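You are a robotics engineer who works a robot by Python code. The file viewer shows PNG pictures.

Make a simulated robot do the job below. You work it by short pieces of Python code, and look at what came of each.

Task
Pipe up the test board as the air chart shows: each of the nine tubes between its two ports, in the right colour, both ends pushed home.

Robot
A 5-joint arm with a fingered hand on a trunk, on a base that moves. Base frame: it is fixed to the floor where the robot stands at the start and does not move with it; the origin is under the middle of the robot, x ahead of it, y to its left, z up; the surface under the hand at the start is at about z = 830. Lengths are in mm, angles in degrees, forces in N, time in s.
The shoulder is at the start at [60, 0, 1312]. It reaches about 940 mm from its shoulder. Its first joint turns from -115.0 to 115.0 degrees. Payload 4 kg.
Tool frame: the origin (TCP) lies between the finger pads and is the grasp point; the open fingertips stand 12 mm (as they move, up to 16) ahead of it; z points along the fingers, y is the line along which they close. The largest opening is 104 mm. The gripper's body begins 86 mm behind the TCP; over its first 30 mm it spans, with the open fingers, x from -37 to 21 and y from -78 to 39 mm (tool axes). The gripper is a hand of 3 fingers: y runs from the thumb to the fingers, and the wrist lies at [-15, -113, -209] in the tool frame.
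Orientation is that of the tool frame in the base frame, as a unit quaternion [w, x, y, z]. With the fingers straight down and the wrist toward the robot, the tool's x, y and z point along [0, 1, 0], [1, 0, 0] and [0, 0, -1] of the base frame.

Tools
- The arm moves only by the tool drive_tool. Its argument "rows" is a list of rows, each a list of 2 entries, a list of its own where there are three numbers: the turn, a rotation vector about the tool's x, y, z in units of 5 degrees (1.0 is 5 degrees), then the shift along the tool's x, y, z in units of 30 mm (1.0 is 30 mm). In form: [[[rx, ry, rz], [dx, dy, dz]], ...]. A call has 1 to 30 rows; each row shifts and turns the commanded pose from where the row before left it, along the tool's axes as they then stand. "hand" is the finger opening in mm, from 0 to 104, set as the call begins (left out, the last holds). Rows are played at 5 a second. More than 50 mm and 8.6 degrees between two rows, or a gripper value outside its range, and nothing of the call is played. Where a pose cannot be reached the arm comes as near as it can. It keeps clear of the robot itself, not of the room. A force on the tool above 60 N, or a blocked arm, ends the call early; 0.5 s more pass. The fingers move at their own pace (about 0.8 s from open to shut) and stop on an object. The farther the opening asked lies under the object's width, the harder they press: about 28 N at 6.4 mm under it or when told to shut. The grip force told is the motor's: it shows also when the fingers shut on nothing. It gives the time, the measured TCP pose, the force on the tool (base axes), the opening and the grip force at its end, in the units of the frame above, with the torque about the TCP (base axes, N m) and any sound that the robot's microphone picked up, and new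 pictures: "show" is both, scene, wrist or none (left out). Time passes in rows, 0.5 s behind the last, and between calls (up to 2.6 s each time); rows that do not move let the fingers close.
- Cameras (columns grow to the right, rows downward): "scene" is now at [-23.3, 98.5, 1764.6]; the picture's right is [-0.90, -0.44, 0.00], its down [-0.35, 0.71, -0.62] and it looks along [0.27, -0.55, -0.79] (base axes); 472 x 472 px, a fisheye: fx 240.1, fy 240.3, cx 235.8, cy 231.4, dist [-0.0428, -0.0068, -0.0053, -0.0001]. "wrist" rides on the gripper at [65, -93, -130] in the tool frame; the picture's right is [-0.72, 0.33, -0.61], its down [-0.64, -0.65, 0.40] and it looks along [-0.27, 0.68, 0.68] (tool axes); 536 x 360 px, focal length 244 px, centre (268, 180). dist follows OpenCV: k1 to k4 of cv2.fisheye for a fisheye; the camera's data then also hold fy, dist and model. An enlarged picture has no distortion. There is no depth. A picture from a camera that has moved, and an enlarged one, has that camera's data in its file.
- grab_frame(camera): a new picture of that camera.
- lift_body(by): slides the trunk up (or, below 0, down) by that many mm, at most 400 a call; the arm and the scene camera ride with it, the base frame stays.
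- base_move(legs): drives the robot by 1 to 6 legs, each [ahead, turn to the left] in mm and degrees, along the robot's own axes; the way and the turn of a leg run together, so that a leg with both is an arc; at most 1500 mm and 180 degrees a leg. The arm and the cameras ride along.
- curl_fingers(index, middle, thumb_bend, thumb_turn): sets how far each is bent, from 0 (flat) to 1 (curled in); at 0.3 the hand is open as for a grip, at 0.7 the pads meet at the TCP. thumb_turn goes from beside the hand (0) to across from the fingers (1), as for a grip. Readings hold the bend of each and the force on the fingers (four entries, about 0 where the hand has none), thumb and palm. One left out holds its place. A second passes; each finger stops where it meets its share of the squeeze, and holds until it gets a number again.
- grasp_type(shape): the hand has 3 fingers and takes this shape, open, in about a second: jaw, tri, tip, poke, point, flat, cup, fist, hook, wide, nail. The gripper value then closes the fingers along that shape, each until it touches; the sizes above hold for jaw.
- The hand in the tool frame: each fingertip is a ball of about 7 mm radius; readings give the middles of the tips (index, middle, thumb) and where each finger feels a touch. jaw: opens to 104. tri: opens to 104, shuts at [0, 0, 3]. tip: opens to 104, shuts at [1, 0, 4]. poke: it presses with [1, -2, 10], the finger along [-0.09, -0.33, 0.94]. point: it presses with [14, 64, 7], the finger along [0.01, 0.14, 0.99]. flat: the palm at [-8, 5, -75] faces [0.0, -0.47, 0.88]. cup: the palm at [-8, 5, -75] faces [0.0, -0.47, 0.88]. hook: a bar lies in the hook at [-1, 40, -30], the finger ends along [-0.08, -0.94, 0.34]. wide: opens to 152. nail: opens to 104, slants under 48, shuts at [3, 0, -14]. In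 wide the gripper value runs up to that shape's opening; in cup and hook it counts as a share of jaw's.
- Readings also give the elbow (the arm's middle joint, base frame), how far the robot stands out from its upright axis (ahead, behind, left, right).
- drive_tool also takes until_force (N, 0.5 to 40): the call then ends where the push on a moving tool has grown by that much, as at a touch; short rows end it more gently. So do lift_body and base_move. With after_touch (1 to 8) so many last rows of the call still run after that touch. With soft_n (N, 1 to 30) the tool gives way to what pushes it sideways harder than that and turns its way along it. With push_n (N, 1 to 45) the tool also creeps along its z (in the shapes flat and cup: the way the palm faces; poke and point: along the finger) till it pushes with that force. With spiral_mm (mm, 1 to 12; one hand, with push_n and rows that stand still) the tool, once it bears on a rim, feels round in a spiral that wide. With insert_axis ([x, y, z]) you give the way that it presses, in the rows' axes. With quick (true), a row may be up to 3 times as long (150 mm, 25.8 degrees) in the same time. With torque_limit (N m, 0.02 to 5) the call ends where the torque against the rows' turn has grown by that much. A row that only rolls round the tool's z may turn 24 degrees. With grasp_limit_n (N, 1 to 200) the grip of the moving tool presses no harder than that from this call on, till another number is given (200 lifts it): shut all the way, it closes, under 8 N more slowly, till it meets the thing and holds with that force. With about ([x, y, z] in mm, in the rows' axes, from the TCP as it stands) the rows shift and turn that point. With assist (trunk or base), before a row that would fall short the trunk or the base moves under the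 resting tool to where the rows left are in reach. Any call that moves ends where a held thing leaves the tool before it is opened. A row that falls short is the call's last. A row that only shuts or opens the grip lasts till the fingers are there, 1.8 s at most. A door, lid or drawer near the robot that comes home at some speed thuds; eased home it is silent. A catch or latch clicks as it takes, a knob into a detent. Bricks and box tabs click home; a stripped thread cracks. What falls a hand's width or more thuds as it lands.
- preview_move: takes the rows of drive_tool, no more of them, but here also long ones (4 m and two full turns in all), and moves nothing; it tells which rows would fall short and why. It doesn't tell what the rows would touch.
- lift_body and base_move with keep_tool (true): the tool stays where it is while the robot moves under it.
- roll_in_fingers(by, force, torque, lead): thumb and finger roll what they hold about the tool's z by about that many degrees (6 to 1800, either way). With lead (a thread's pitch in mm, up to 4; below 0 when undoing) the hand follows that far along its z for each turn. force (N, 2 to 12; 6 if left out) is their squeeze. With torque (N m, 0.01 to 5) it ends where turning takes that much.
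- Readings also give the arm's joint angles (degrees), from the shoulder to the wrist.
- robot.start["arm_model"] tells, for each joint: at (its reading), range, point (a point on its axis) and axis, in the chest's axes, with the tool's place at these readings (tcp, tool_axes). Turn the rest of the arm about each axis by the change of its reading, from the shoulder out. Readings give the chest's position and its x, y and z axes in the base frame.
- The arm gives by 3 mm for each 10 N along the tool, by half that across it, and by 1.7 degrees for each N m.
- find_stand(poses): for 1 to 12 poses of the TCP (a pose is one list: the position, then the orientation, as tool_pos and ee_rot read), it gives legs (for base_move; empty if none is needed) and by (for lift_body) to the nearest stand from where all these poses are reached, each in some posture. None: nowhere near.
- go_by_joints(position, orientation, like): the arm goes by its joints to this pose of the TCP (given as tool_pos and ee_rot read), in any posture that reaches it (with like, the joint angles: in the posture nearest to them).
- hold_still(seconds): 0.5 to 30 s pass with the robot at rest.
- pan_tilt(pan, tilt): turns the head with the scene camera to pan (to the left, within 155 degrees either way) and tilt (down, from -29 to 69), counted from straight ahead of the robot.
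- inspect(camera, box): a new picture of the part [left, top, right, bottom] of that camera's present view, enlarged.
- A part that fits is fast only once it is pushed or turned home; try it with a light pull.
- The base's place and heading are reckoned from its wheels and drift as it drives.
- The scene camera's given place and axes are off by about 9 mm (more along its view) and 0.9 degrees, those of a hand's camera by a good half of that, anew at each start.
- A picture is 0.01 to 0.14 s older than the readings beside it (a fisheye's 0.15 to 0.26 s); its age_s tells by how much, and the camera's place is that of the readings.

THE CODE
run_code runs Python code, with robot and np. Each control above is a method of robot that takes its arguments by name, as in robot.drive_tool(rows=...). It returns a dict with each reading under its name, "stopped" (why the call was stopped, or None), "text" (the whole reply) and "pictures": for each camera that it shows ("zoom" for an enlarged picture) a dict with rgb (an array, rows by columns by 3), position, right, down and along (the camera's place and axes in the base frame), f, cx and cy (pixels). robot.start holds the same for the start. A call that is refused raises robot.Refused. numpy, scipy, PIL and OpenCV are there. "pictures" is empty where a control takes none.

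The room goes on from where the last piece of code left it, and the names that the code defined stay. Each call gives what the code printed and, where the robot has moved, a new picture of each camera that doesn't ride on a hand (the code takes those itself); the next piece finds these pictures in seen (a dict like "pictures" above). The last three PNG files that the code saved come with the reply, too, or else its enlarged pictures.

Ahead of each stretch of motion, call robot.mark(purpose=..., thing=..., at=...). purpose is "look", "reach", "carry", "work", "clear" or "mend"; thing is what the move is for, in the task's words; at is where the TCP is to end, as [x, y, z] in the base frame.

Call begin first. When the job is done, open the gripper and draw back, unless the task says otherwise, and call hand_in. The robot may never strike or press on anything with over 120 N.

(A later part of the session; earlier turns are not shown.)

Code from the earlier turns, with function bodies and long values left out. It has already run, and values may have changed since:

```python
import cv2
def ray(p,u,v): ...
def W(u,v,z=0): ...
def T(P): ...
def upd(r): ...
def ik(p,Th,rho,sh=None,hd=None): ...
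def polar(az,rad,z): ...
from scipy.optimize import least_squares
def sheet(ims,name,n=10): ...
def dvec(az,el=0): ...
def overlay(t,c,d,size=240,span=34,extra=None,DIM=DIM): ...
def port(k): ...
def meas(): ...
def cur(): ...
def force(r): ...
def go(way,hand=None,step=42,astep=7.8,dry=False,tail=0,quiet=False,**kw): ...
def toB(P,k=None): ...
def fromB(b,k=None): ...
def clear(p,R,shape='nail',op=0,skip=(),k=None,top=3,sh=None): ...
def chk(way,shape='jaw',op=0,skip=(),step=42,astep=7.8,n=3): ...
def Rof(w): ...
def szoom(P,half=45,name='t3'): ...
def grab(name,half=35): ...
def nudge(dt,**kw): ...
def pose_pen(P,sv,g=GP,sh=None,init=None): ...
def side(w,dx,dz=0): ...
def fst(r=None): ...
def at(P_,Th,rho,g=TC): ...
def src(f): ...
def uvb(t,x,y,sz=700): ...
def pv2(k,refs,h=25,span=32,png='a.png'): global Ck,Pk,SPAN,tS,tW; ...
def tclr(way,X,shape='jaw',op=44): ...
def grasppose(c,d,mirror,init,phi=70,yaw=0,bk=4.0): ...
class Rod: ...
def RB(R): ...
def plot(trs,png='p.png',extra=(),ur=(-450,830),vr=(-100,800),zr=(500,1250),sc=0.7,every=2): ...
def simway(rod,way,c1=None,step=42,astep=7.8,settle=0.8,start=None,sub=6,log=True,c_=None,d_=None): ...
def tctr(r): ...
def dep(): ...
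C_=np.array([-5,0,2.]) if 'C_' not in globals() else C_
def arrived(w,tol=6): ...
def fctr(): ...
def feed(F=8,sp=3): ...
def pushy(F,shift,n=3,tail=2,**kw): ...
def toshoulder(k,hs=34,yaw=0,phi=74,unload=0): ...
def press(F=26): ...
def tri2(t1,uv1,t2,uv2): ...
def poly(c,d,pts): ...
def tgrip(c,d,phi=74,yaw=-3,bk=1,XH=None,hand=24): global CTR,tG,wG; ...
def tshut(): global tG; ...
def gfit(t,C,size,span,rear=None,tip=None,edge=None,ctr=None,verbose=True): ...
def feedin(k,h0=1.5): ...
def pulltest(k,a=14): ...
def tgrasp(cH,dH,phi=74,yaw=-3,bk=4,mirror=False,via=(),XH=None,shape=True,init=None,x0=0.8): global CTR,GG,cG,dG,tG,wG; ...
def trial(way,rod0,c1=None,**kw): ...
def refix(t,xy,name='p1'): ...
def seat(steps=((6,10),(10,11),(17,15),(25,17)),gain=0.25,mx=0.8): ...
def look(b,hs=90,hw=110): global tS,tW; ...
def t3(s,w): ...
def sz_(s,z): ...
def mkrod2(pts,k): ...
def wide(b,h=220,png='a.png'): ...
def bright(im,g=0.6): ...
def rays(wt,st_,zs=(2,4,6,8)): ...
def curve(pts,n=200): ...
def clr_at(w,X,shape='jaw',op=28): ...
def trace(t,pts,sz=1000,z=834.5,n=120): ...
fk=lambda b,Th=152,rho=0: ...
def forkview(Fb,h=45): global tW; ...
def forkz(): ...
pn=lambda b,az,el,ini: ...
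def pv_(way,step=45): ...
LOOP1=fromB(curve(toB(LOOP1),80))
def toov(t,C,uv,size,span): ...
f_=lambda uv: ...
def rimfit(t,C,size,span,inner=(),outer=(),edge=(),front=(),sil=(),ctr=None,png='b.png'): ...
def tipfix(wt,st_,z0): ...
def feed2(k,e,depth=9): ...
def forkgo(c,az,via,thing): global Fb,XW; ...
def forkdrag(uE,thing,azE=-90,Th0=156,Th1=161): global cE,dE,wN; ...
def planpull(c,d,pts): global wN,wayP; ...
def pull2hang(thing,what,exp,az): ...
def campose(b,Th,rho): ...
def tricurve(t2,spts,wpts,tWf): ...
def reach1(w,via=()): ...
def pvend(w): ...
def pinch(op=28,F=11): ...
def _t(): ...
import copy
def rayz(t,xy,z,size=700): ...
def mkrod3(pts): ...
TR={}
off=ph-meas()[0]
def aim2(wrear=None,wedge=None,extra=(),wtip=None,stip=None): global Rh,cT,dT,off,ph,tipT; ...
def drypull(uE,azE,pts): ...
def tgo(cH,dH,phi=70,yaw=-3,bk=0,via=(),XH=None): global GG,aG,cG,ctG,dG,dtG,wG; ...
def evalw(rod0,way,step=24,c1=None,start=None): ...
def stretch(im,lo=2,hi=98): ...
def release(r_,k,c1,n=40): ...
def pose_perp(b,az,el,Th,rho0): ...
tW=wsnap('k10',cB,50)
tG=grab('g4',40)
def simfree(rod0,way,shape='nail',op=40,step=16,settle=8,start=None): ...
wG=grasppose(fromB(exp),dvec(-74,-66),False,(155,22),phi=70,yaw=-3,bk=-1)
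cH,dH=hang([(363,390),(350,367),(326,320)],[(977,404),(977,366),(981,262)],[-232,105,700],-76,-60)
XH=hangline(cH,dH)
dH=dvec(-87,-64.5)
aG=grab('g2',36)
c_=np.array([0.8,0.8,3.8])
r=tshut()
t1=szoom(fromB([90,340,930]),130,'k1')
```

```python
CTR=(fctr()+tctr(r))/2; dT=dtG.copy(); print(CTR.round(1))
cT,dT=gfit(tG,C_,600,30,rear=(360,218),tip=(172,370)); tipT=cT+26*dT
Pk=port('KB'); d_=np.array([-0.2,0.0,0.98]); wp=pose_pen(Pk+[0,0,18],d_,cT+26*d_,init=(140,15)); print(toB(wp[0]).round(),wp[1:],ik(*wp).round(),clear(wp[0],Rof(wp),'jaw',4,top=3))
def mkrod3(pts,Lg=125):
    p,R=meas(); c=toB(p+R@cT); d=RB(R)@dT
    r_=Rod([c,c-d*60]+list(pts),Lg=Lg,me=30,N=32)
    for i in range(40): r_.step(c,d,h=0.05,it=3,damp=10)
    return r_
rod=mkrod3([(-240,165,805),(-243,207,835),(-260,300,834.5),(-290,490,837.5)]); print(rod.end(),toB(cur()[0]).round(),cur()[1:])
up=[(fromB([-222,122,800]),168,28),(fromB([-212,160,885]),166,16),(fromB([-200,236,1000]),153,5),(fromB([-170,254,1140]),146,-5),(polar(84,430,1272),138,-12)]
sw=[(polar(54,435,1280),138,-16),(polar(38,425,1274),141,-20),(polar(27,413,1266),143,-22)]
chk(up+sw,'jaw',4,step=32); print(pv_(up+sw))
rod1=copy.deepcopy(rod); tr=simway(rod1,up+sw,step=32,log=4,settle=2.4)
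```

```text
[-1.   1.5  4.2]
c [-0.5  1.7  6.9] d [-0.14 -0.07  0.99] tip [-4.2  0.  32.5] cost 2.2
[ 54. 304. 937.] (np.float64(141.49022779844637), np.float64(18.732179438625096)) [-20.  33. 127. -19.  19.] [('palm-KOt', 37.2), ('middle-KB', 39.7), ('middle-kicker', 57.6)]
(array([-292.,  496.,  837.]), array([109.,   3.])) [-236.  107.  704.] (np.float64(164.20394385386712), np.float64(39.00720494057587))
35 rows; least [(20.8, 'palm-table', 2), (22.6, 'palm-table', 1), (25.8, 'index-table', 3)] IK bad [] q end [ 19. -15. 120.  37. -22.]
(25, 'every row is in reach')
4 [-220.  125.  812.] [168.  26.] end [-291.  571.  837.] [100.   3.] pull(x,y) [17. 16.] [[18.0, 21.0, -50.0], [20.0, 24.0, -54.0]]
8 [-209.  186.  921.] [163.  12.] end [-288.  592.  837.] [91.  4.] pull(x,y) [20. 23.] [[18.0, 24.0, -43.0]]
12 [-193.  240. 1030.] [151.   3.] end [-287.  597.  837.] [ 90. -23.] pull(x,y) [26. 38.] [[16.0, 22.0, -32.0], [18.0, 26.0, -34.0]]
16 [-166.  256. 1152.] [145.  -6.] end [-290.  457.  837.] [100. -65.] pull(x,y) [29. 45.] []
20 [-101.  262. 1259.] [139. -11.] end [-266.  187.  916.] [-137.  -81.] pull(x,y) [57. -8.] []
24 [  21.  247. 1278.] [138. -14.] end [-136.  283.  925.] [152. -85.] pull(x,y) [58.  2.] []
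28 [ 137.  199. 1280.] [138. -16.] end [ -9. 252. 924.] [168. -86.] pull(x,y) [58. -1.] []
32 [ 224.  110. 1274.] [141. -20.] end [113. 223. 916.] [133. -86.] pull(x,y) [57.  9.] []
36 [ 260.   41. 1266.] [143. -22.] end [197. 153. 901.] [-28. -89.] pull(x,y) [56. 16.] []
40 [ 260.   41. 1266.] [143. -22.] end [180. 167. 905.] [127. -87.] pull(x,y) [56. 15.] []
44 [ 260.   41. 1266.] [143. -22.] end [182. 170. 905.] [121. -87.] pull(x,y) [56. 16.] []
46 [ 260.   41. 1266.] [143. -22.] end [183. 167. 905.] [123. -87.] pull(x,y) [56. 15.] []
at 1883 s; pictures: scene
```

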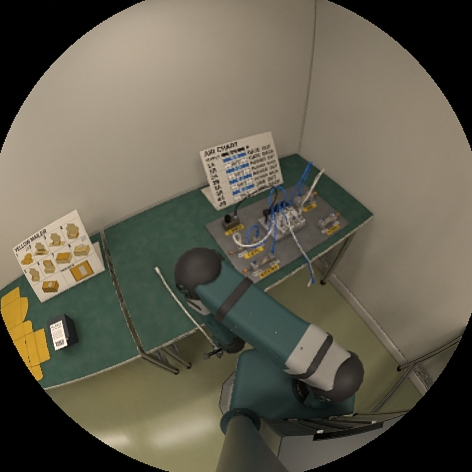

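```python
robot.mark(purpose='carry',thing='white tube for KICKER BACK - 3B, first end',at=[float(x) for x in wp[0].round()])
r=go(up+sw,step=32,quiet=True); print(r['stopped'],arrived(sw[-1])); fst(r)
tG2=grab('g4',32); tS=szoom(fromB([200,180,900]),120,'k1')
sheet([overlay(tG2,cT,dT,700,30),cv2.resize(np.asarray(tS['rgb']),(700,700),interpolation=cv2.INTER_CUBIC)],'a.png',2)
```

```text
None True
t 1891.5 bend [0.71, 0.68, 0.7, 1.0] tips [[8.4, 3.1, 2.9], [-8.5, 9.4, 4.3], [1.7, -9.2, 3.0]] ff [2.5, 7.0, 7.0, 0.0] gap 0.0 grip 7.0 ([[6.1, 3.2, 0.8], [-4.8, 5.4, 4.9], [1.4, -3.8, 3.7]], None)
at 1893 s; pictures: scene, a.png
```

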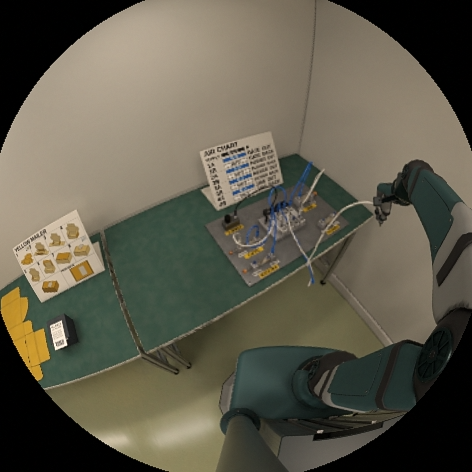

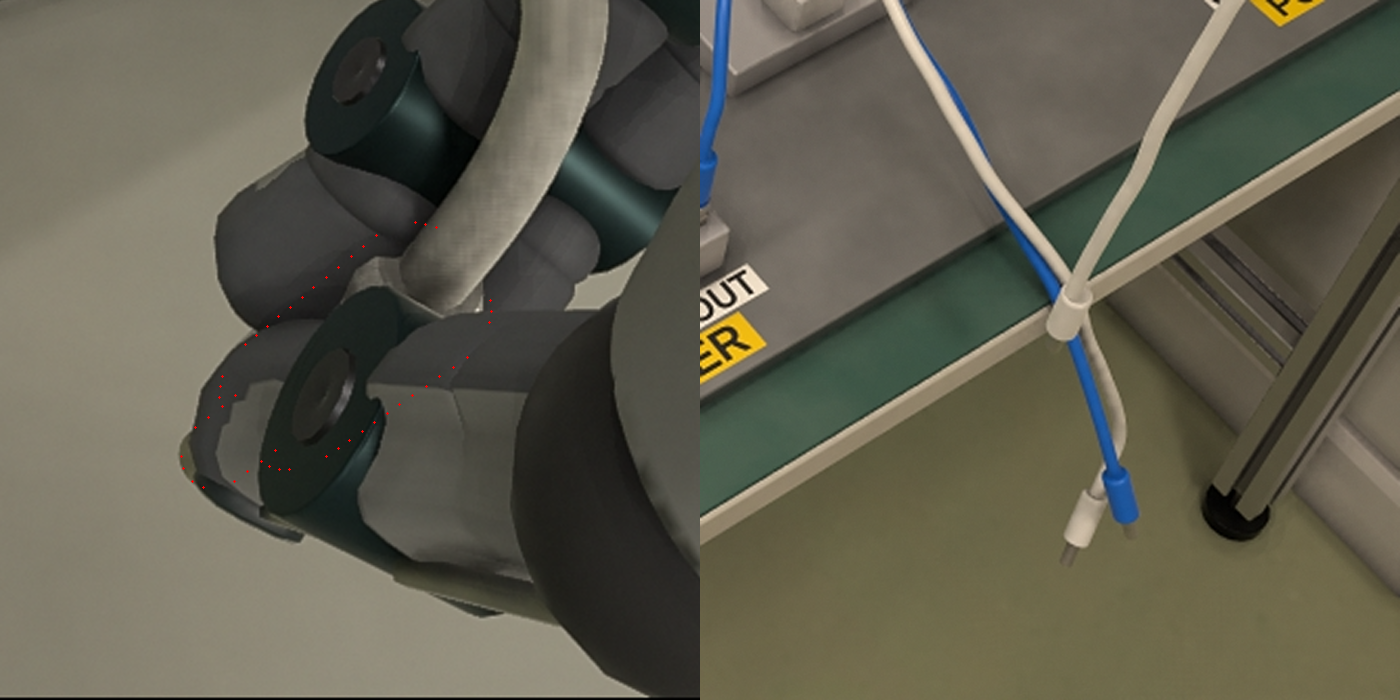

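```python
print([rayz(tS,(1070-700,312),z).round().tolist() for z in (890,905,920)])
fin=[(wp[0]+W(12,-8,24),wp[1]+2,wp[2]-12),(wp[0],wp[1],wp[2]-5)]
s0=[(polar(28,412,1170),144,-22),(polar(33,410,1080),149,-18)]
V={'A':s0+[(fromB([150,165,1030]),152,-15),(fromB([90,205,1020]),153,-15),(fromB([135,235,1010]),152,-15),(fromB([105,275,985]),148,-8)],
   'B':s0+[(fromB([150,165,1030]),152,-15),(fromB([145,225,1015]),152,-15),(fromB([110,272,988]),148,-8)],
   'C':s0+[(fromB([150,165,1030]),152,-15),(fromB([75,210,1020]),153,-15),(fromB([85,265,990]),150,-10)],
   'D':s0+[(fromB([175,158,1030]),152,-15),(fromB([205,215,1018]),152,-15),(fromB([135,255,1000]),150,-12)]}
for k,v in V.items(): print(k,end=' '); TR[k]=evalw(rod1,v+fin)
```

```text
[[228.0, 181.0, 890.0], [218.0, 176.0, 905.0], [208.0, 171.0, 920.0]]
A max 67.0 jump 11.0 ang [15, 16, 18, 22, 31, 36, 47, 58, 50, 54, 54, 41, 31, 33, 34] edge u 173.0 end [184. 119. 717.]
B max 67.0 jump 9.0 ang [15, 16, 18, 22, 31, 38, 49, 59, 58, 54, 42, 30, 34, 34] edge u 174.0 end [185. 119. 717.]
C max 58.0 jump 7.0 ang [15, 16, 18, 22, 31, 37, 45, 58, 51, 48, 45, 37, 32, 31, 32] edge u 166.0 end [202. 119. 721.]
D max 58.0 jump 11.0 ang [15, 16, 18, 22, 30, 35, 44, 44, 26, 21, 40, 43, 32, 30, 31] edge u 171.0 end [208. 121. 714.]
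at 1893 s; pictures: none, as the robot has not moved
```

```python
V={'E':[(polar(28,412,1150),145,-22),(polar(33,400,1020),152,-22),(fromB([165,105,915]),160,-18),(fromB([105,150,915]),162,-14),(fromB([92,215,965]),157,-8),(fromB([78,272,975]),149,0)],
   'F':[(polar(28,412,1150),145,-22),(polar(35,400,1020),153,-22),(fromB([160,125,965]),160,-20),(fromB([105,175,960]),161,-15),(fromB([90,240,975]),154,-6)],
   'G':[(polar(28,412,1150),145,-22),(polar(35,400,1020),153,-22),(fromB([150,115,930]),162,-22),(fromB([75,165,925]),163,-18),(fromB([88,235,970]),155,-8)]}
fin=[(wp[0]+W(8,-10,22),wp[1]+3,wp[2]-10),(wp[0],wp[1],wp[2]-5)]
for k,v in V.items(): print(k,end=' '); chk(v+fin,'jaw',4,step=26); print(pv_(v+fin)); TR[k]=evalw(rod1,v+fin)
plot(TR['E'],ur=(-300,600),vr=(-100,600),sc=0.8,zr=(450,1300))
```

```text
E 27 rows; least [(30.9, 'middle-KOt', 23), (34.6, 'middle-KOt', 22), (35.6, 'middle-KOt', 24)] IK bad [] q end [-20.  33. 127. -19.  14.]
(17, 'every row is in reach')
max 62.0 jump 10.0 ang [15, 16, 19, 23, 29, 37, 43, 49, 56, 43, 34, 41, 46, 42, 31, 27, 27] edge u 145.0 end [159. 112. 737.]
F 24 rows; least [(32.0, 'middle-KOt', 20), (35.0, 'middle-KOt', 21), (35.6, 'middle-KOt', 19)] IK bad [] q end [-20.  33. 127. -19.  14.]
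(15, 'every row is in reach')
max 61.0 jump 12.0 ang [15, 16, 19, 23, 29, 38, 46, 57, 50, 43, 36, 40, 43, 30, 30] edge u 157.0 end [186. 113. 765.]
G 26 rows; least [(31.6, 'middle-KOt', 22), (34.4, 'middle-KOt', 23), (37.4, 'middle-KOt', 21)] IK bad [] q end [-20.  33. 127. -19.  14.]
(17, 'every row is in reach')
max 63.0 jump 50.0 ang [15, 16, 19, 23, 29, 37, 44, 53, 54, 43, 36, 41, 34, -65, -69, -76, -76] edge u -44.0 end [-65. 187. 614.]
at 1894 s; pictures: scene, p.png
```

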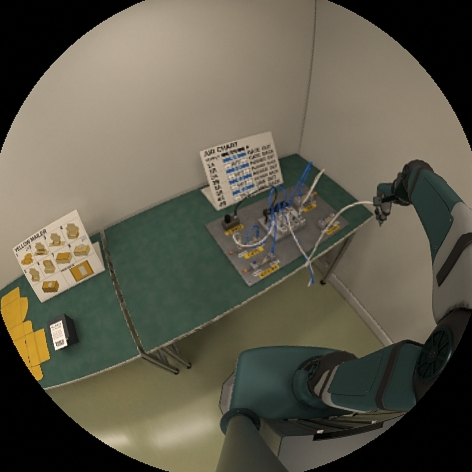

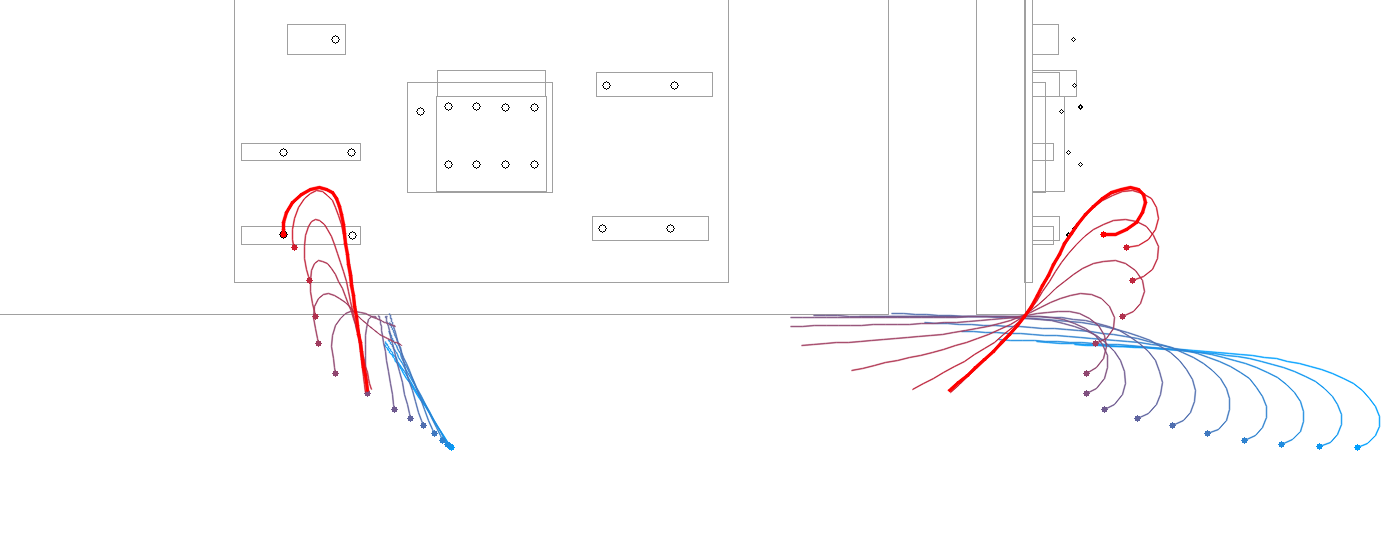

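```python
dn=[(polar(28,412,1170),144,-22),(polar(34,410,1075),148,-21),(fromB([140,165,1010]),151,-18),(fromB([62,205,995]),151,-14),(fromB([52,262,975]),147,-4)]
fin=[(wp[0]+W(0,-10,16),wp[1]+1,wp[2]-10),(wp[0],wp[1],wp[2]-5)]
chk(dn+fin,'jaw',4,step=26); print(pv_(dn+fin)); tr=evalw(rod1,dn+fin)
KOL=np.array([(140,306,886),(140,306,935),(160,340,985),(200,400,1020),(250,490,1040),(320,480,1000),(332,466,930)],float)
plot(tr,ur=(-150,450),vr=(0,550),sc=1.1,zr=(650,1200),extra=[KOL,LOOP1],every=2)
```

```text
23 rows; least [(40.5, 'middle-KB', 22), (44.6, 'middle-KOt', 21), (51.2, 'middle-KOt', 20)] IK bad [] q end [-20.  33. 127. -19.  14.]
(15, 'every row is in reach')
max 68.0 jump 7.0 ang [15, 16, 18, 21, 27, 32, 37, 49, 56, 47, 40, 31, 29, 29, 29] edge u 146.0 end [156. 114. 691.]
at 1894 s; pictures: scene, p.png
```

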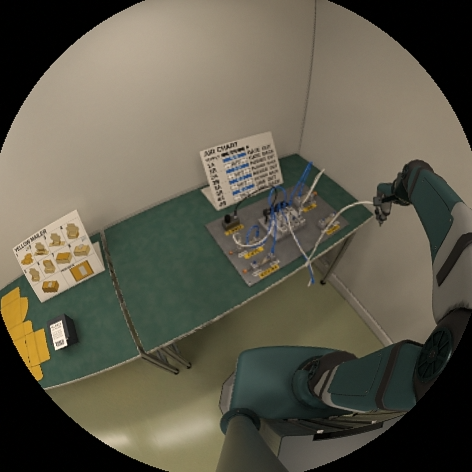

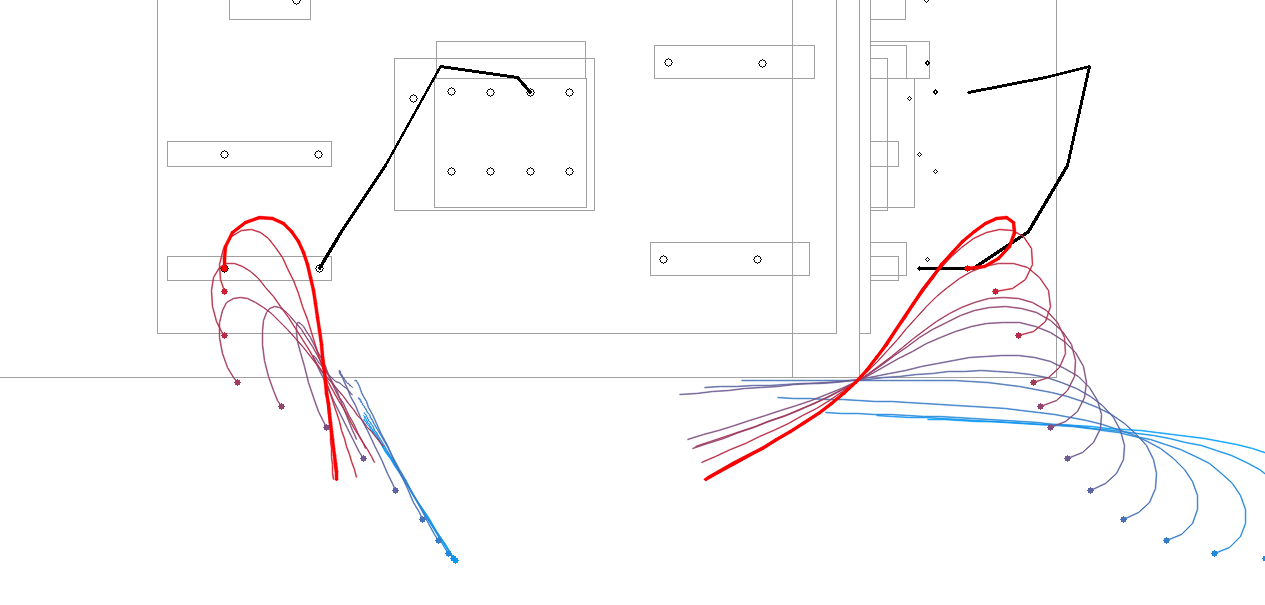

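```python
r=go(dn,step=24,astep=6,quiet=True); print(r['stopped'],arrived(dn[-1]),T(force(r)).round(1)); fst(r)
t2=wide([100,260,900],170)
```

```text
None True [-0.3  0.7  0.6]
t 1898.7 bend [0.71, 0.68, 0.7, 1.0] tips [[8.4, 3.1, 2.9], [-8.5, 9.4, 4.3], [1.7, -9.2, 3.0]] ff [2.6, 6.9, 7.0, 0.0] gap 0.0 grip 7.0 ([[5.7, 3.8, 0.1], [-5.3, 6.4, 5.2], [1.4, -4.5, 3.6]], None)
at 1899 s; pictures: scene, a.png
```

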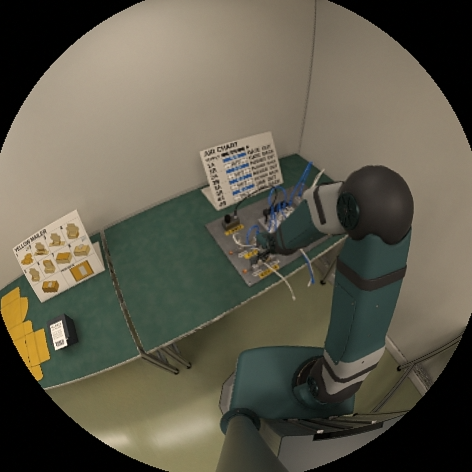

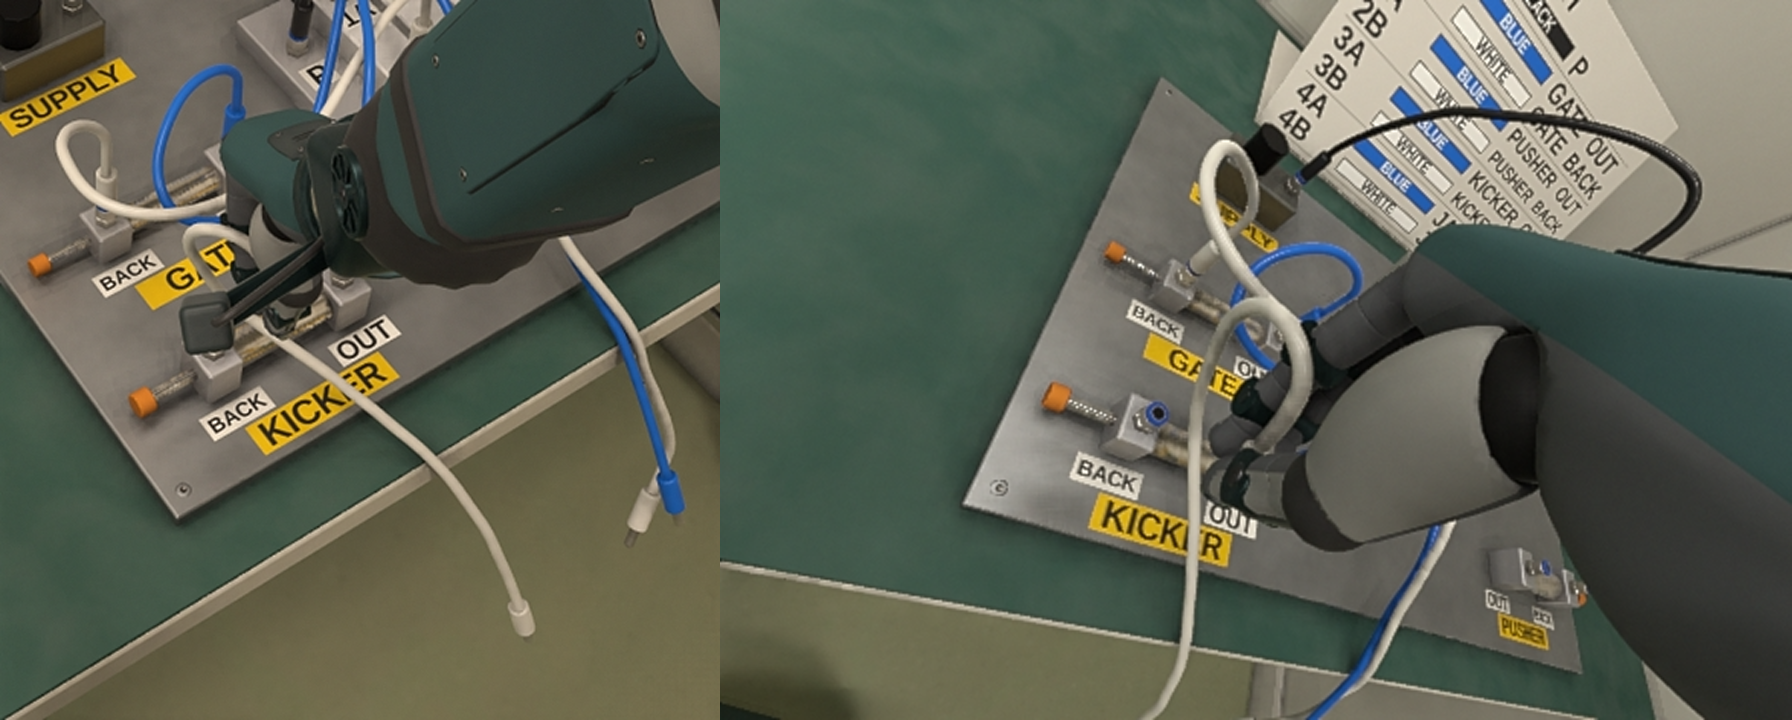

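```python
way=[(fromB([66,292,977]),144,4),(fromB([62,310,968]),142,10)]
r=go(way,step=12,astep=4,quiet=True); print(r['stopped'],arrived(way[-1]),T(force(r)).round(1)); fst(r)
t2=wide([70,290,920],90)
```

```text
None True [-0.1 -1.2  0.2]
t 1901.1 bend [0.71, 0.68, 0.7, 1.0] tips [[8.4, 3.1, 2.9], [-8.5, 9.4, 4.3], [1.7, -9.2, 3.0]] ff [2.4, 6.8, 6.9, 0.0] gap 0.0 grip 6.6 ([[6.2, 4.3, 1.3], [-5.1, 6.1, 4.8], [0.9, -3.5, 3.7]], None)
at 1901 s; pictures: scene, a.png
```

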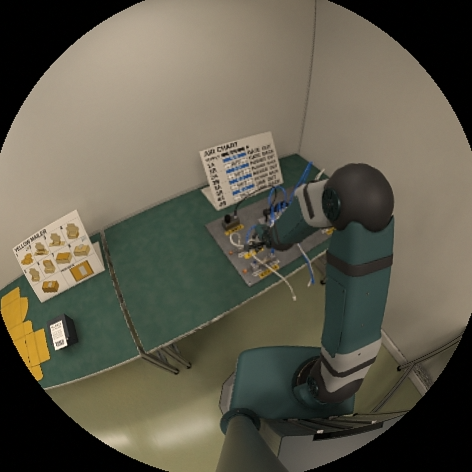

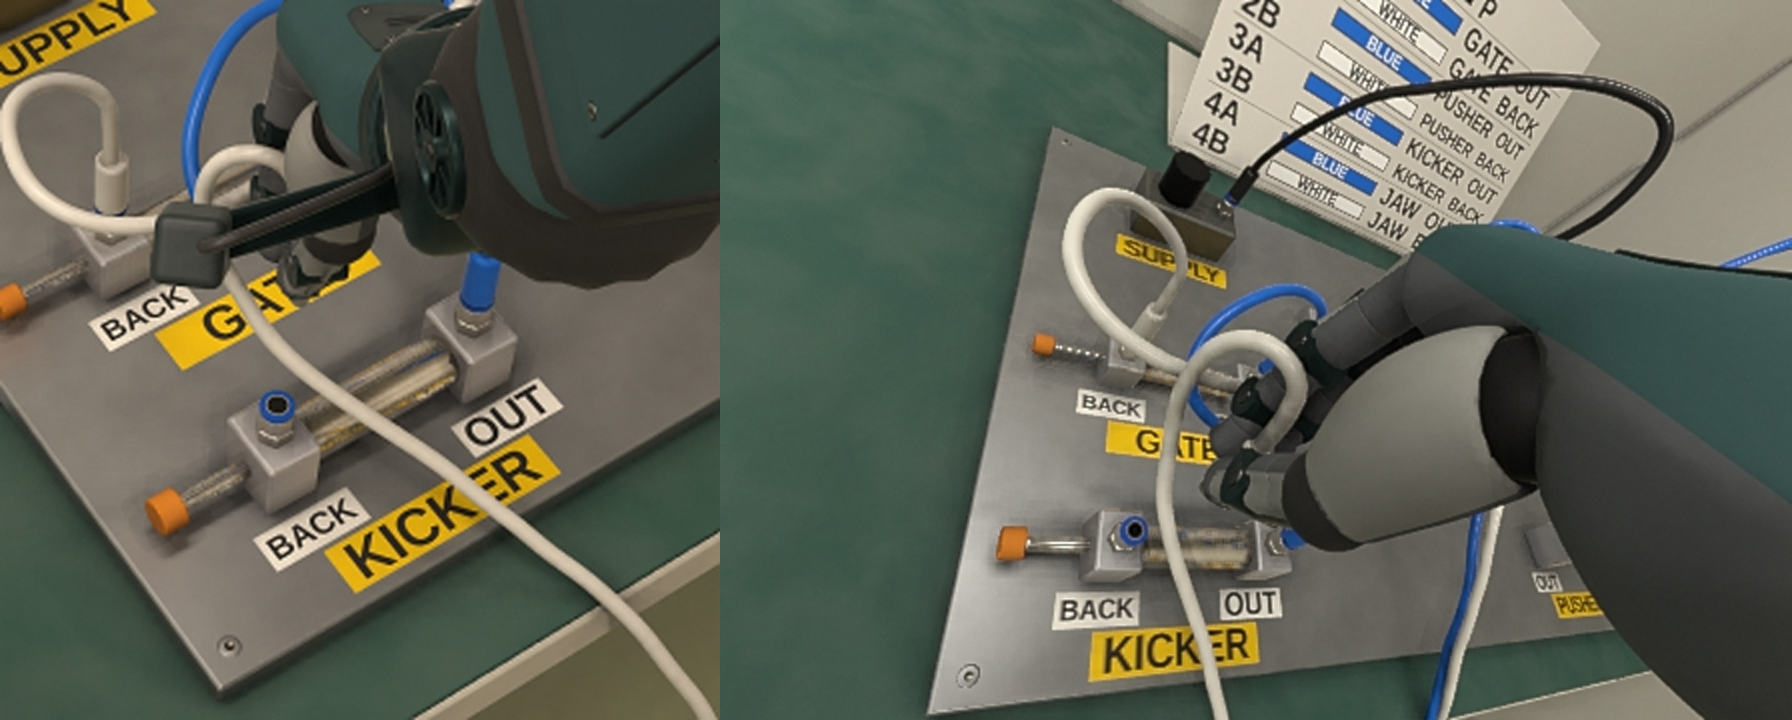

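```python
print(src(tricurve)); look([55,290,925],62,70)
```

```text
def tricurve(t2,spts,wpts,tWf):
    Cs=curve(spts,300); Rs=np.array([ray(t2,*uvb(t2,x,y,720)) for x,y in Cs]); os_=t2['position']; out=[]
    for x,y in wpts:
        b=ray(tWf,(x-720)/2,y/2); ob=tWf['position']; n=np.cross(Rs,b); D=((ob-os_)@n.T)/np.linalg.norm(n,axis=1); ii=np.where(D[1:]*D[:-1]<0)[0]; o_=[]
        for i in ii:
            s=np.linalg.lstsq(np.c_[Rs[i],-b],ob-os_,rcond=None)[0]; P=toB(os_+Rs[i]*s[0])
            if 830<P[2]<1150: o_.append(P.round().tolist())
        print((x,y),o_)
at 1901 s; pictures: a.png
```

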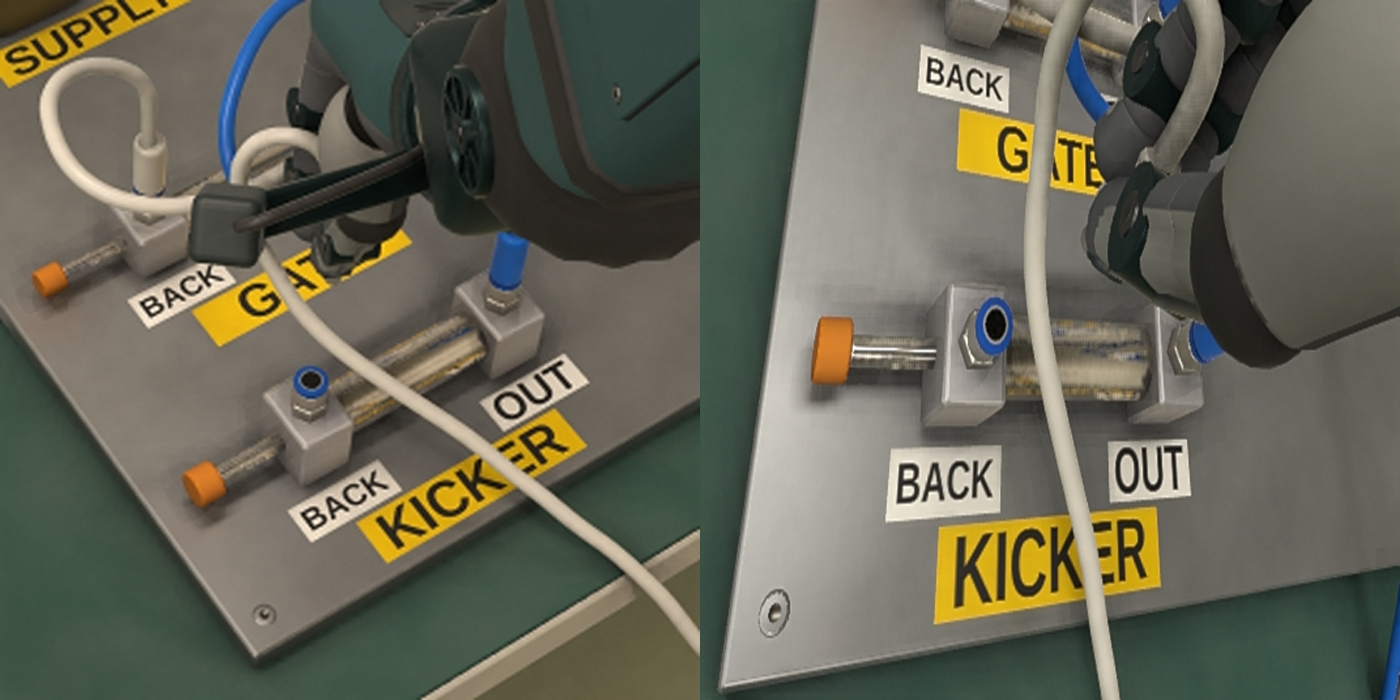

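```python
def tric2(spts,wpts):
    Cs=curve(spts,300); Rs=np.array([ray(tS,*uvb(tS,x,y)) for x,y in Cs]); os_=tS['position']; out=[]
    for x,y in wpts:
        b=ray(tW,*uvb(tW,x-700,y)); ob=tW['position']; n=np.cross(Rs,b); D=((ob-os_)@n.T)/np.linalg.norm(n,axis=1); ii=np.where(D[1:]*D[:-1]<0)[0]; o_=[]
        for i in ii:
            s=np.linalg.lstsq(np.c_[Rs[i],-b],ob-os_,rcond=None)[0]; P=toB(os_+Rs[i]*s[0]); o_.append(P.round().tolist())
        print((x,y),o_)
tric2([(238,180),(268,262),(300,312),(345,355),(410,398),(490,455),(560,510),(635,570)],[(1045,100),(1036,200),(1038,300),(1052,400),(1075,500),(1095,600),(1108,690)])
```

```text
(1045, 100) [[78.0, 375.0, 869.0]]
(1036, 200) [[43.0, 317.0, 941.0], [119.0, 385.0, 766.0]]
(1038, 300) [[9.0, 278.0, 1020.0], [65.0, 313.0, 891.0]]
(1052, 400) [[-6.0, 264.0, 1056.0], [65.0, 290.0, 903.0]]
(1075, 500) [[-11.0, 258.0, 1071.0], [76.0, 272.0, 896.0]]
(1095, 600) [[-14.0, 256.0, 1077.0], [92.0, 253.0, 877.0]]
(1108, 690) [[-15.0, 255.0, 1080.0], [92.0, 237.0, 883.0]]
at 1901 s; pictures: none, as the robot has not moved
```

```python
sp_=[(318,150),(290,136),(258,143),(238,175),(268,262),(300,312),(345,355),(410,398),(490,455),(560,510),(635,570),(695,640)]
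wp_=[(1165,160),(1200,110),(1212,50),(1205,5),(1075,5),(1050,80),(1036,200),(1038,300),(1052,400),(1075,500),(1095,600),(1108,690)]
p,R=meas(); c=toB(p+R@cT); d=RB(R)@dT
def fitrod(X0,obs,c,d,L=476,anchor=None,wb=30,N=40):
    cs=np.r_[0,np.cumsum(np.linalg.norm(np.diff(X0,axis=0),axis=1))]; l=L/N
    X=np.c_[tuple(np.interp(np.linspace(0,cs[-1],N+1),cs,X0[:,k]) for k in range(3))]
    RY=[(toB(t['position']),toB(t['position']+ray(t,*uv))-toB(t['position'])) for t,uv in obs]
    def f(x):
        Y=x.reshape(-1,3); r=[(Y[0]-c)*2,(Y[1]-c+d*l)*1.5,(np.linalg.norm(np.diff(Y,axis=0),axis=1)-l)*3,(np.diff(Y,2,axis=0)/l*wb/10).ravel()]
        Z=np.concatenate([Y[:-1]+(Y[1:]-Y[:-1])*s for s in (0,.25,.5,.75)])
        for o,u in RY: v=Z-o; D=np.linalg.norm(v-np.outer(v@u,u),axis=1); r.append([np.sqrt(max(D.min()**2-0.7,0.01))/1.0])
        if anchor is not None: r.append([np.linalg.norm(Z-anchor,axis=1).min()/2])
        return np.concatenate(r)
    q=least_squares(f,X.ravel(),max_nfev=60); print('cost',round(q.cost,1)); return q.x.reshape(-1,3)
obs=[(tS,uvb(tS,*q_)) for q_ in sp_]+[(tW,uvb(tW,q_[0]-700,q_[1])) for q_ in wp_]
anc=rayz(tS,(635,570),836); print(anc.round())
for X0 in (np.array([c,c-d*35,(40,325,1005),(25,325,985),(35,315,945),(60,295,905),(92,250,870),anc,(150,150,780),(160,120,690)]),np.array([c,c-d*35,(40,315,1010),(15,305,1000),(20,285,960),(45,270,925),(85,240,880),anc,(150,150,780),(160,120,690)])):
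    X=fitrod(X0,obs,c,d,anchor=anc); print(X[:26].round().astype(int).tolist())
```

```text
[126. 205. 836.]
cost 12.1
[[62, 312, 962], [62, 313, 974], [61, 315, 986], [60, 318, 997], [54, 325, 1005], [43, 330, 1006], [33, 330, 1000], [28, 326, 989], [29, 322, 978], [33, 318, 968], [37, 315, 957], [41, 312, 946], [45, 308, 936], [50, 303, 926], [55, 297, 918], [61, 290, 910], [67, 283, 903], [74, 275, 896], [80, 268, 889], [86, 260, 882], [92, 253, 875], [98, 245, 869], [104, 236, 862], [110, 228, 856], [115, 220, 850], [121, 211, 843]]
cost 11.3
[[62, 312, 962], [62, 313, 974], [62, 315, 986], [60, 319, 997], [54, 323, 1006], [44, 328, 1010], [32, 327, 1007], [25, 320, 1000], [23, 311, 993], [25, 302, 985], [27, 294, 977], [31, 288, 967], [38, 283, 958], [43, 278, 949], [50, 273, 940], [57, 269, 932], [63, 264, 923], [69, 260, 913], [76, 256, 904], [82, 252, 895], [88, 247, 886], [95, 241, 878], [101, 235, 870], [107, 228, 862], [113, 221, 854], [118, 214, 846]]
at 1901 s; pictures: none, as the robot has not moved
```

```python
way=[(fromB([38,298,964]),141,13),(fromB([33,298,942]),141,14)]
chk(way,'jaw',4,step=10)
r=go(way,step=10,astep=4,quiet=True); print(r['stopped'],arrived(way[-1]),T(force(r)).round(1)); fst(r)
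look([50,295,900],52,60)
```

```text
7 rows; least [(44.7, 'middle-KB', 6), (47.2, 'middle-KOt', 0), (48.9, 'middle-KB', 5)] IK bad [] q end [-22.  32. 130. -20.  14.]
None True [-0.4  0.5  0.6]
t 1903.0 bend [0.71, 0.68, 0.7, 1.0] tips [[8.4, 3.1, 2.9], [-8.1, 7.8, 3.6], [1.7, -9.2, 3.0]] ff [2.7, 6.9, 6.8, 0.0] gap 0.0 grip 7.2 ([[6.6, 3.1, 0.8], [-5.0, 5.9, 4.6], [1.2, -3.2, 3.8]], None)
at 1904 s; pictures: scene, a.png
```

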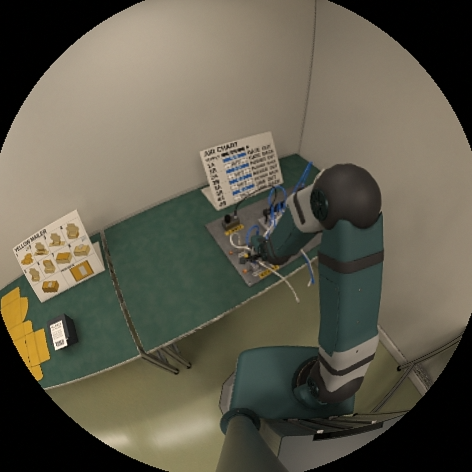

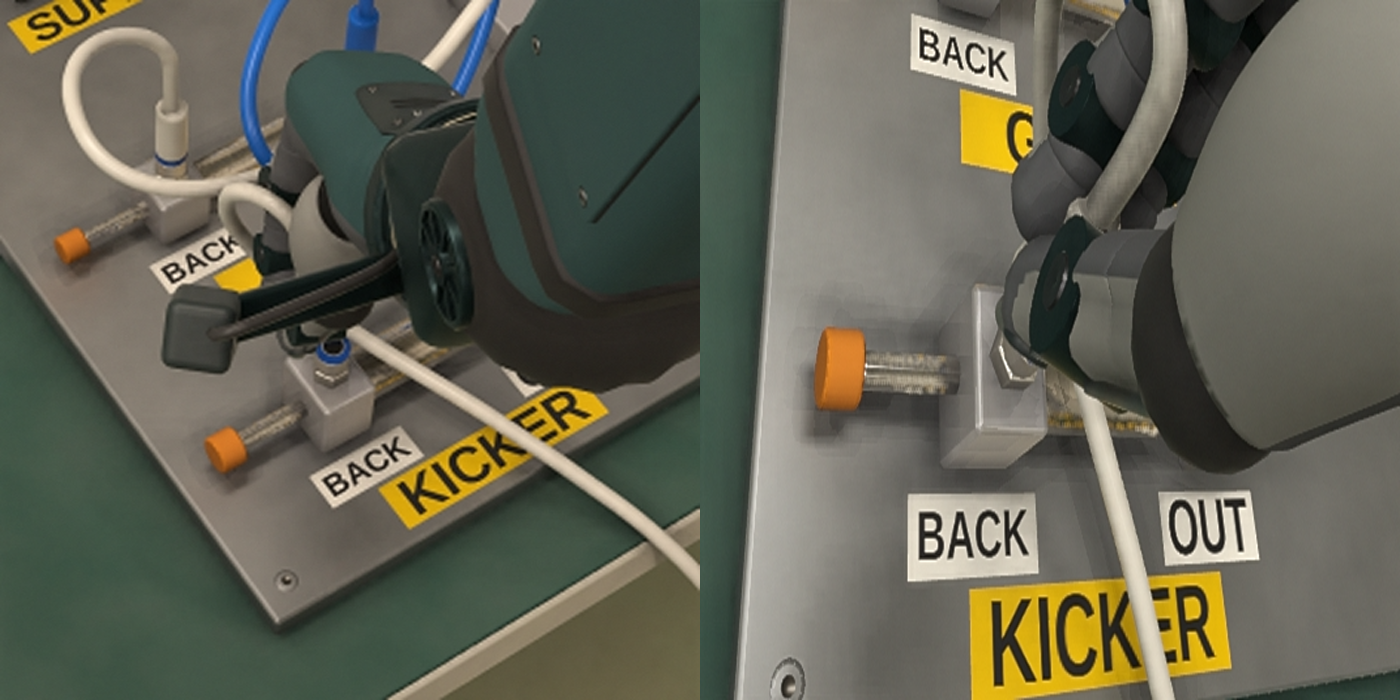

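```python
CTR=(fctr()+tctr(r))/2; dT=np.array([-0.15,-0.05,0.987]); cT=CTR+2.7*dT; tipT=cT+26*dT
wp=pose_pen(Pk+[0,0,14],dT,tipT,init=(140,15)); print(wp[1:])
r=go([wp],step=8,astep=4,quiet=True,tail=1); print(r['stopped'],arrived(wp),T(force(r)).round(1)); fst(r)
pv2('KB',['KB','KO'],h=20,span=34)
```

```text
(np.float64(139.32977074372735), np.float64(13.312480418958375))
None True [ 0.4  0.3 -0.6]
t 1904.9 bend [0.71, 0.68, 0.7, 1.0] tips [[8.4, 3.1, 2.9], [-8.1, 7.8, 3.6], [1.7, -9.2, 3.0]] ff [2.6, 6.8, 6.9, 0.0] gap 0.0 grip 6.7 ([[5.8, 2.8, 1.3], [-4.2, 5.4, 5.1], [1.3, -2.9, 4.7]], None)
p1 [[-2.7, -0.1]]
p2 [[-1.1, 0.6]]
at 1905 s; pictures: scene, a.png
```

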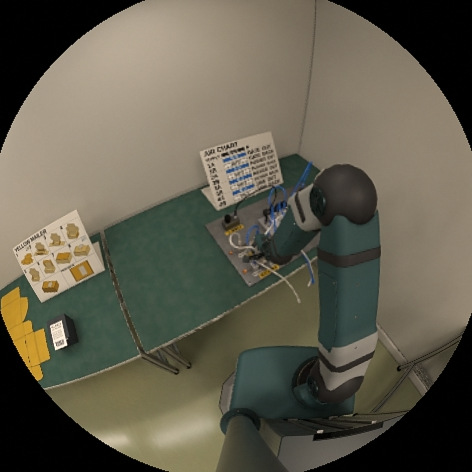

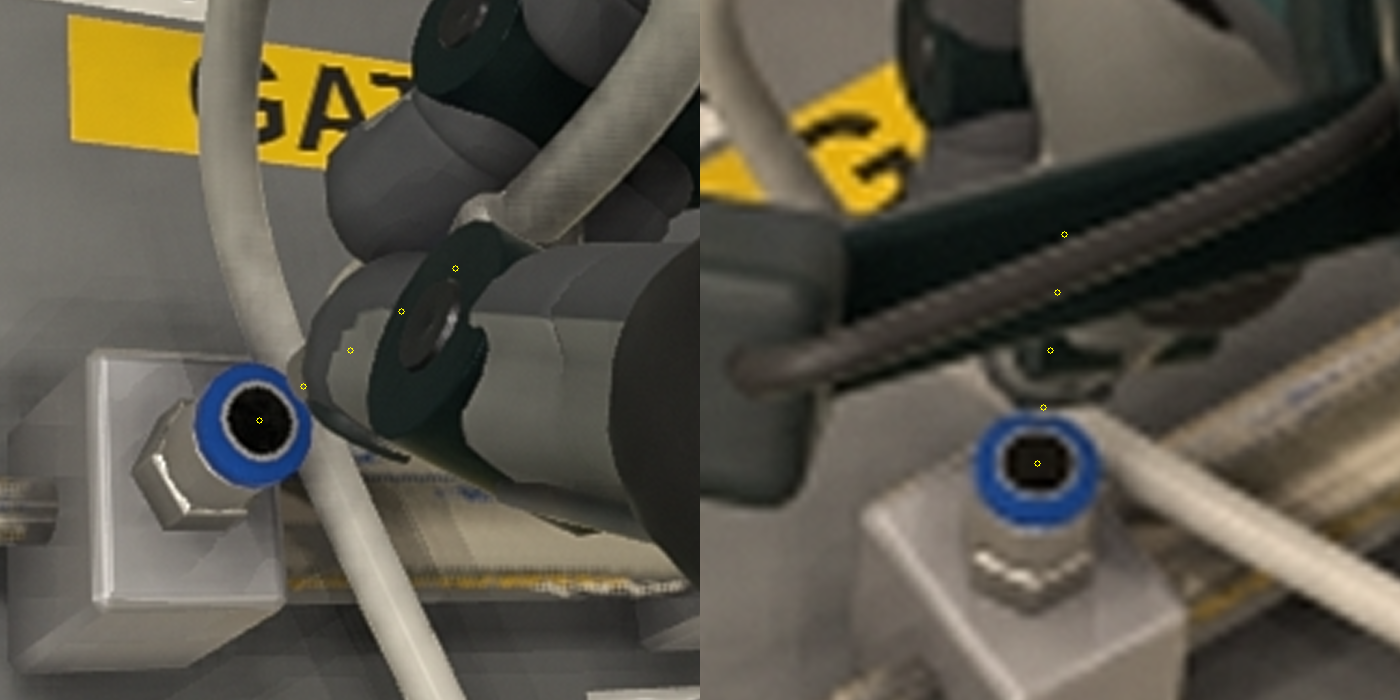

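```python
CTR=(fctr()+tctr(r))/2
cT,dT=aim2((528,220),[(463,207),(345,272)],wtip=(313,372)); tipT=cT+26*dT
wp=at(Pk-off+[0,0,3.0],cur()[1],cur()[2],tipT); print(pose_pen(Pk-off+[0,0,3],dT,tipT,init=cur()[1:])[1:],T(off).round(1))
r=go([wp],step=5,astep=3,quiet=True,tail=2); fst(r); print(T(force(r)).round(1),dep())
pv2('KB',['KB','KO'],h=6,span=20)
```

```text
cT [-0.9  1.3  6.6] dT [-0.08 -0.01  1.  ] tip-port [ 0.   0.8 12.2] lean [-0.04  0.07 -1.  ] cost 5.6
(np.float64(142.1148932593652), np.float64(7.404238470075569)) [ 1.4 -0.3 -1.1]
t 1906.2 bend [0.71, 0.68, 0.7, 1.0] tips [[8.4, 3.1, 2.9], [-8.1, 7.8, 3.6], [1.7, -9.2, 3.0]] ff [2.6, 6.7, 6.8, 0.0] gap 0.0 grip 7.1 ([[5.3, 2.0, 1.0], [-4.9, 6.2, 5.1], [1.6, -2.3, 3.6]], None)
[0.6 0.  0.2] [-0.8 -0.2  2.8]
p1 []
p2 []
at 1906 s; pictures: scene, b.png, a.png
```

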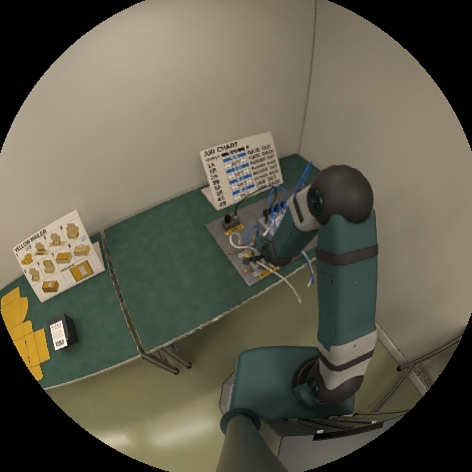

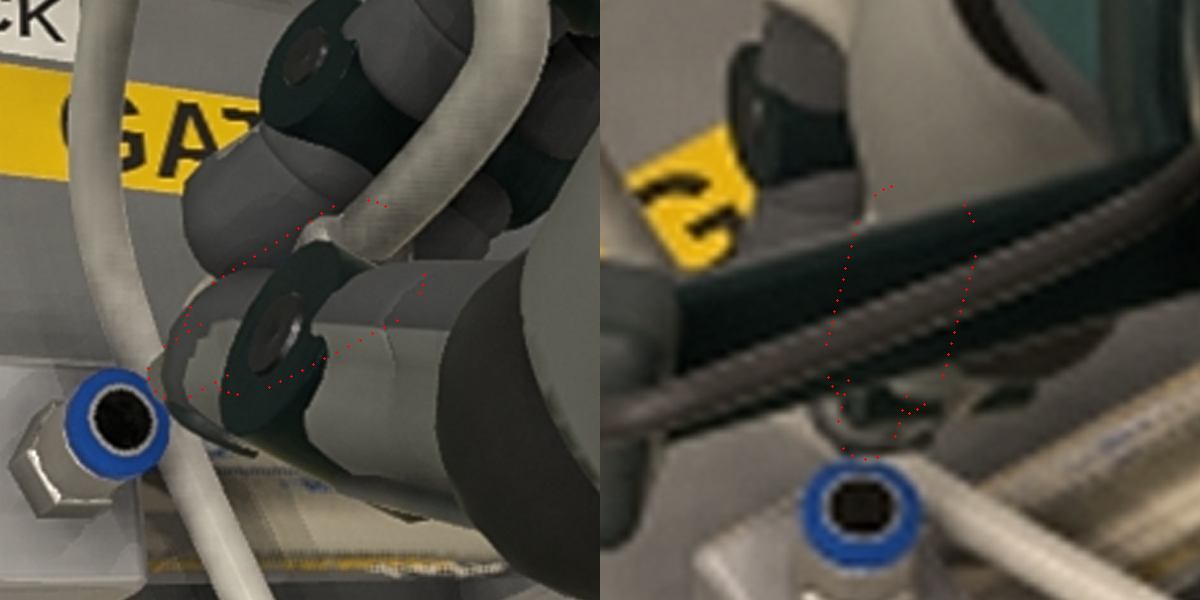

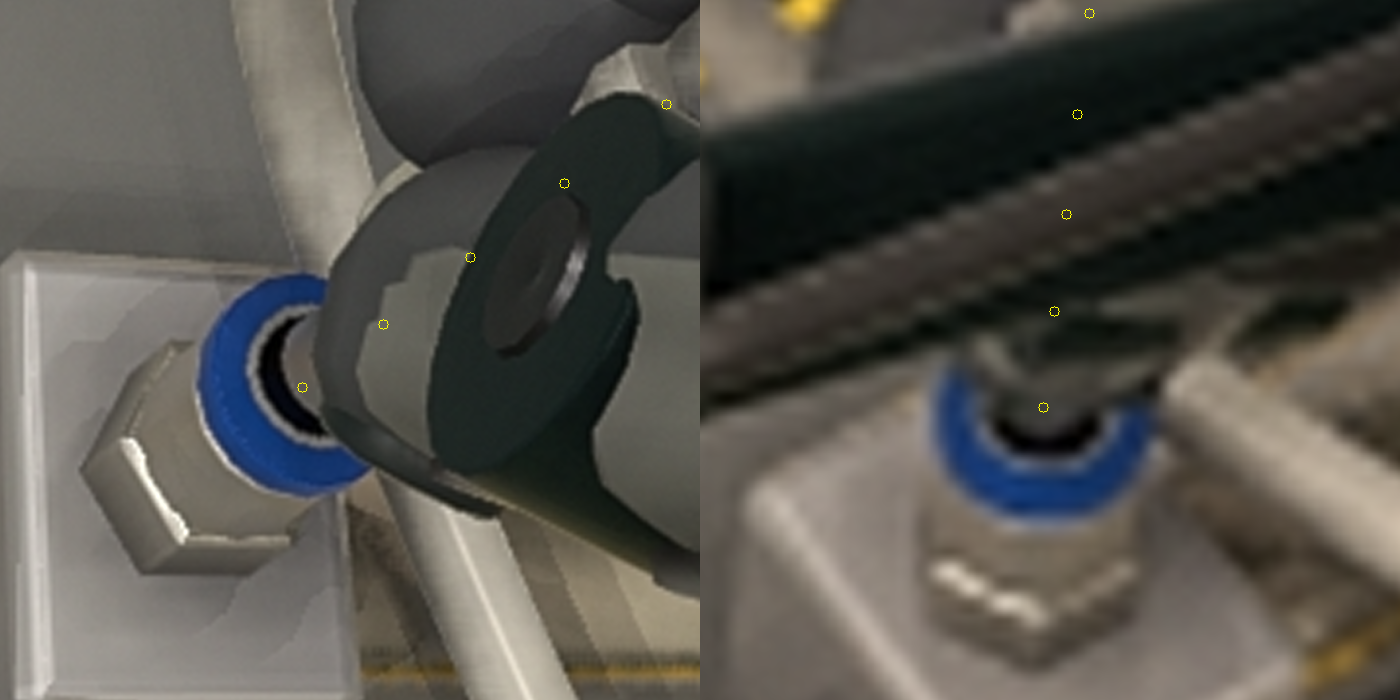

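```python
refix(tW,(315,375)); refix(tS,(1046,405),'p2')
e=tipfix((333,362),(1047,386),dep()[2])
r=feed2('KB',e)
pv2('KB',['KO'],h=6,span=20)
```

```text
refix [0.9 0.7 0. ]
refix [0.2 0.  0. ]
tip [0.2 0.1 2.8] cost 1.9
[-1.6 -0.7 -1.3] [-0.1 -0.4  0.5] stopped in row 5: the force on the tool changed by as much as was asked; the commanded pose now lies on the row's line, as far along as the tool got
t 1908.0 bend [0.71, 0.69, 0.7, 1.0] tips [[8.4, 3.1, 2.9], [-8.1, 7.8, 3.6], [1.7, -9.2, 3.0]] ff [2.9, 7.1, 7.2, 0.0] gap 0.0 grip 6.8 ([[5.4, 2.9, 1.2], [-5.1, 6.2, 4.8], [0.1, -2.9, 3.6]], "stopped in row 5: the force on the tool changed by as much as was asked; the commanded pose now lies on the row's line, as far along as the tool got")
p1 []
p2 []
at 1908 s; pictures: scene, a.png
```

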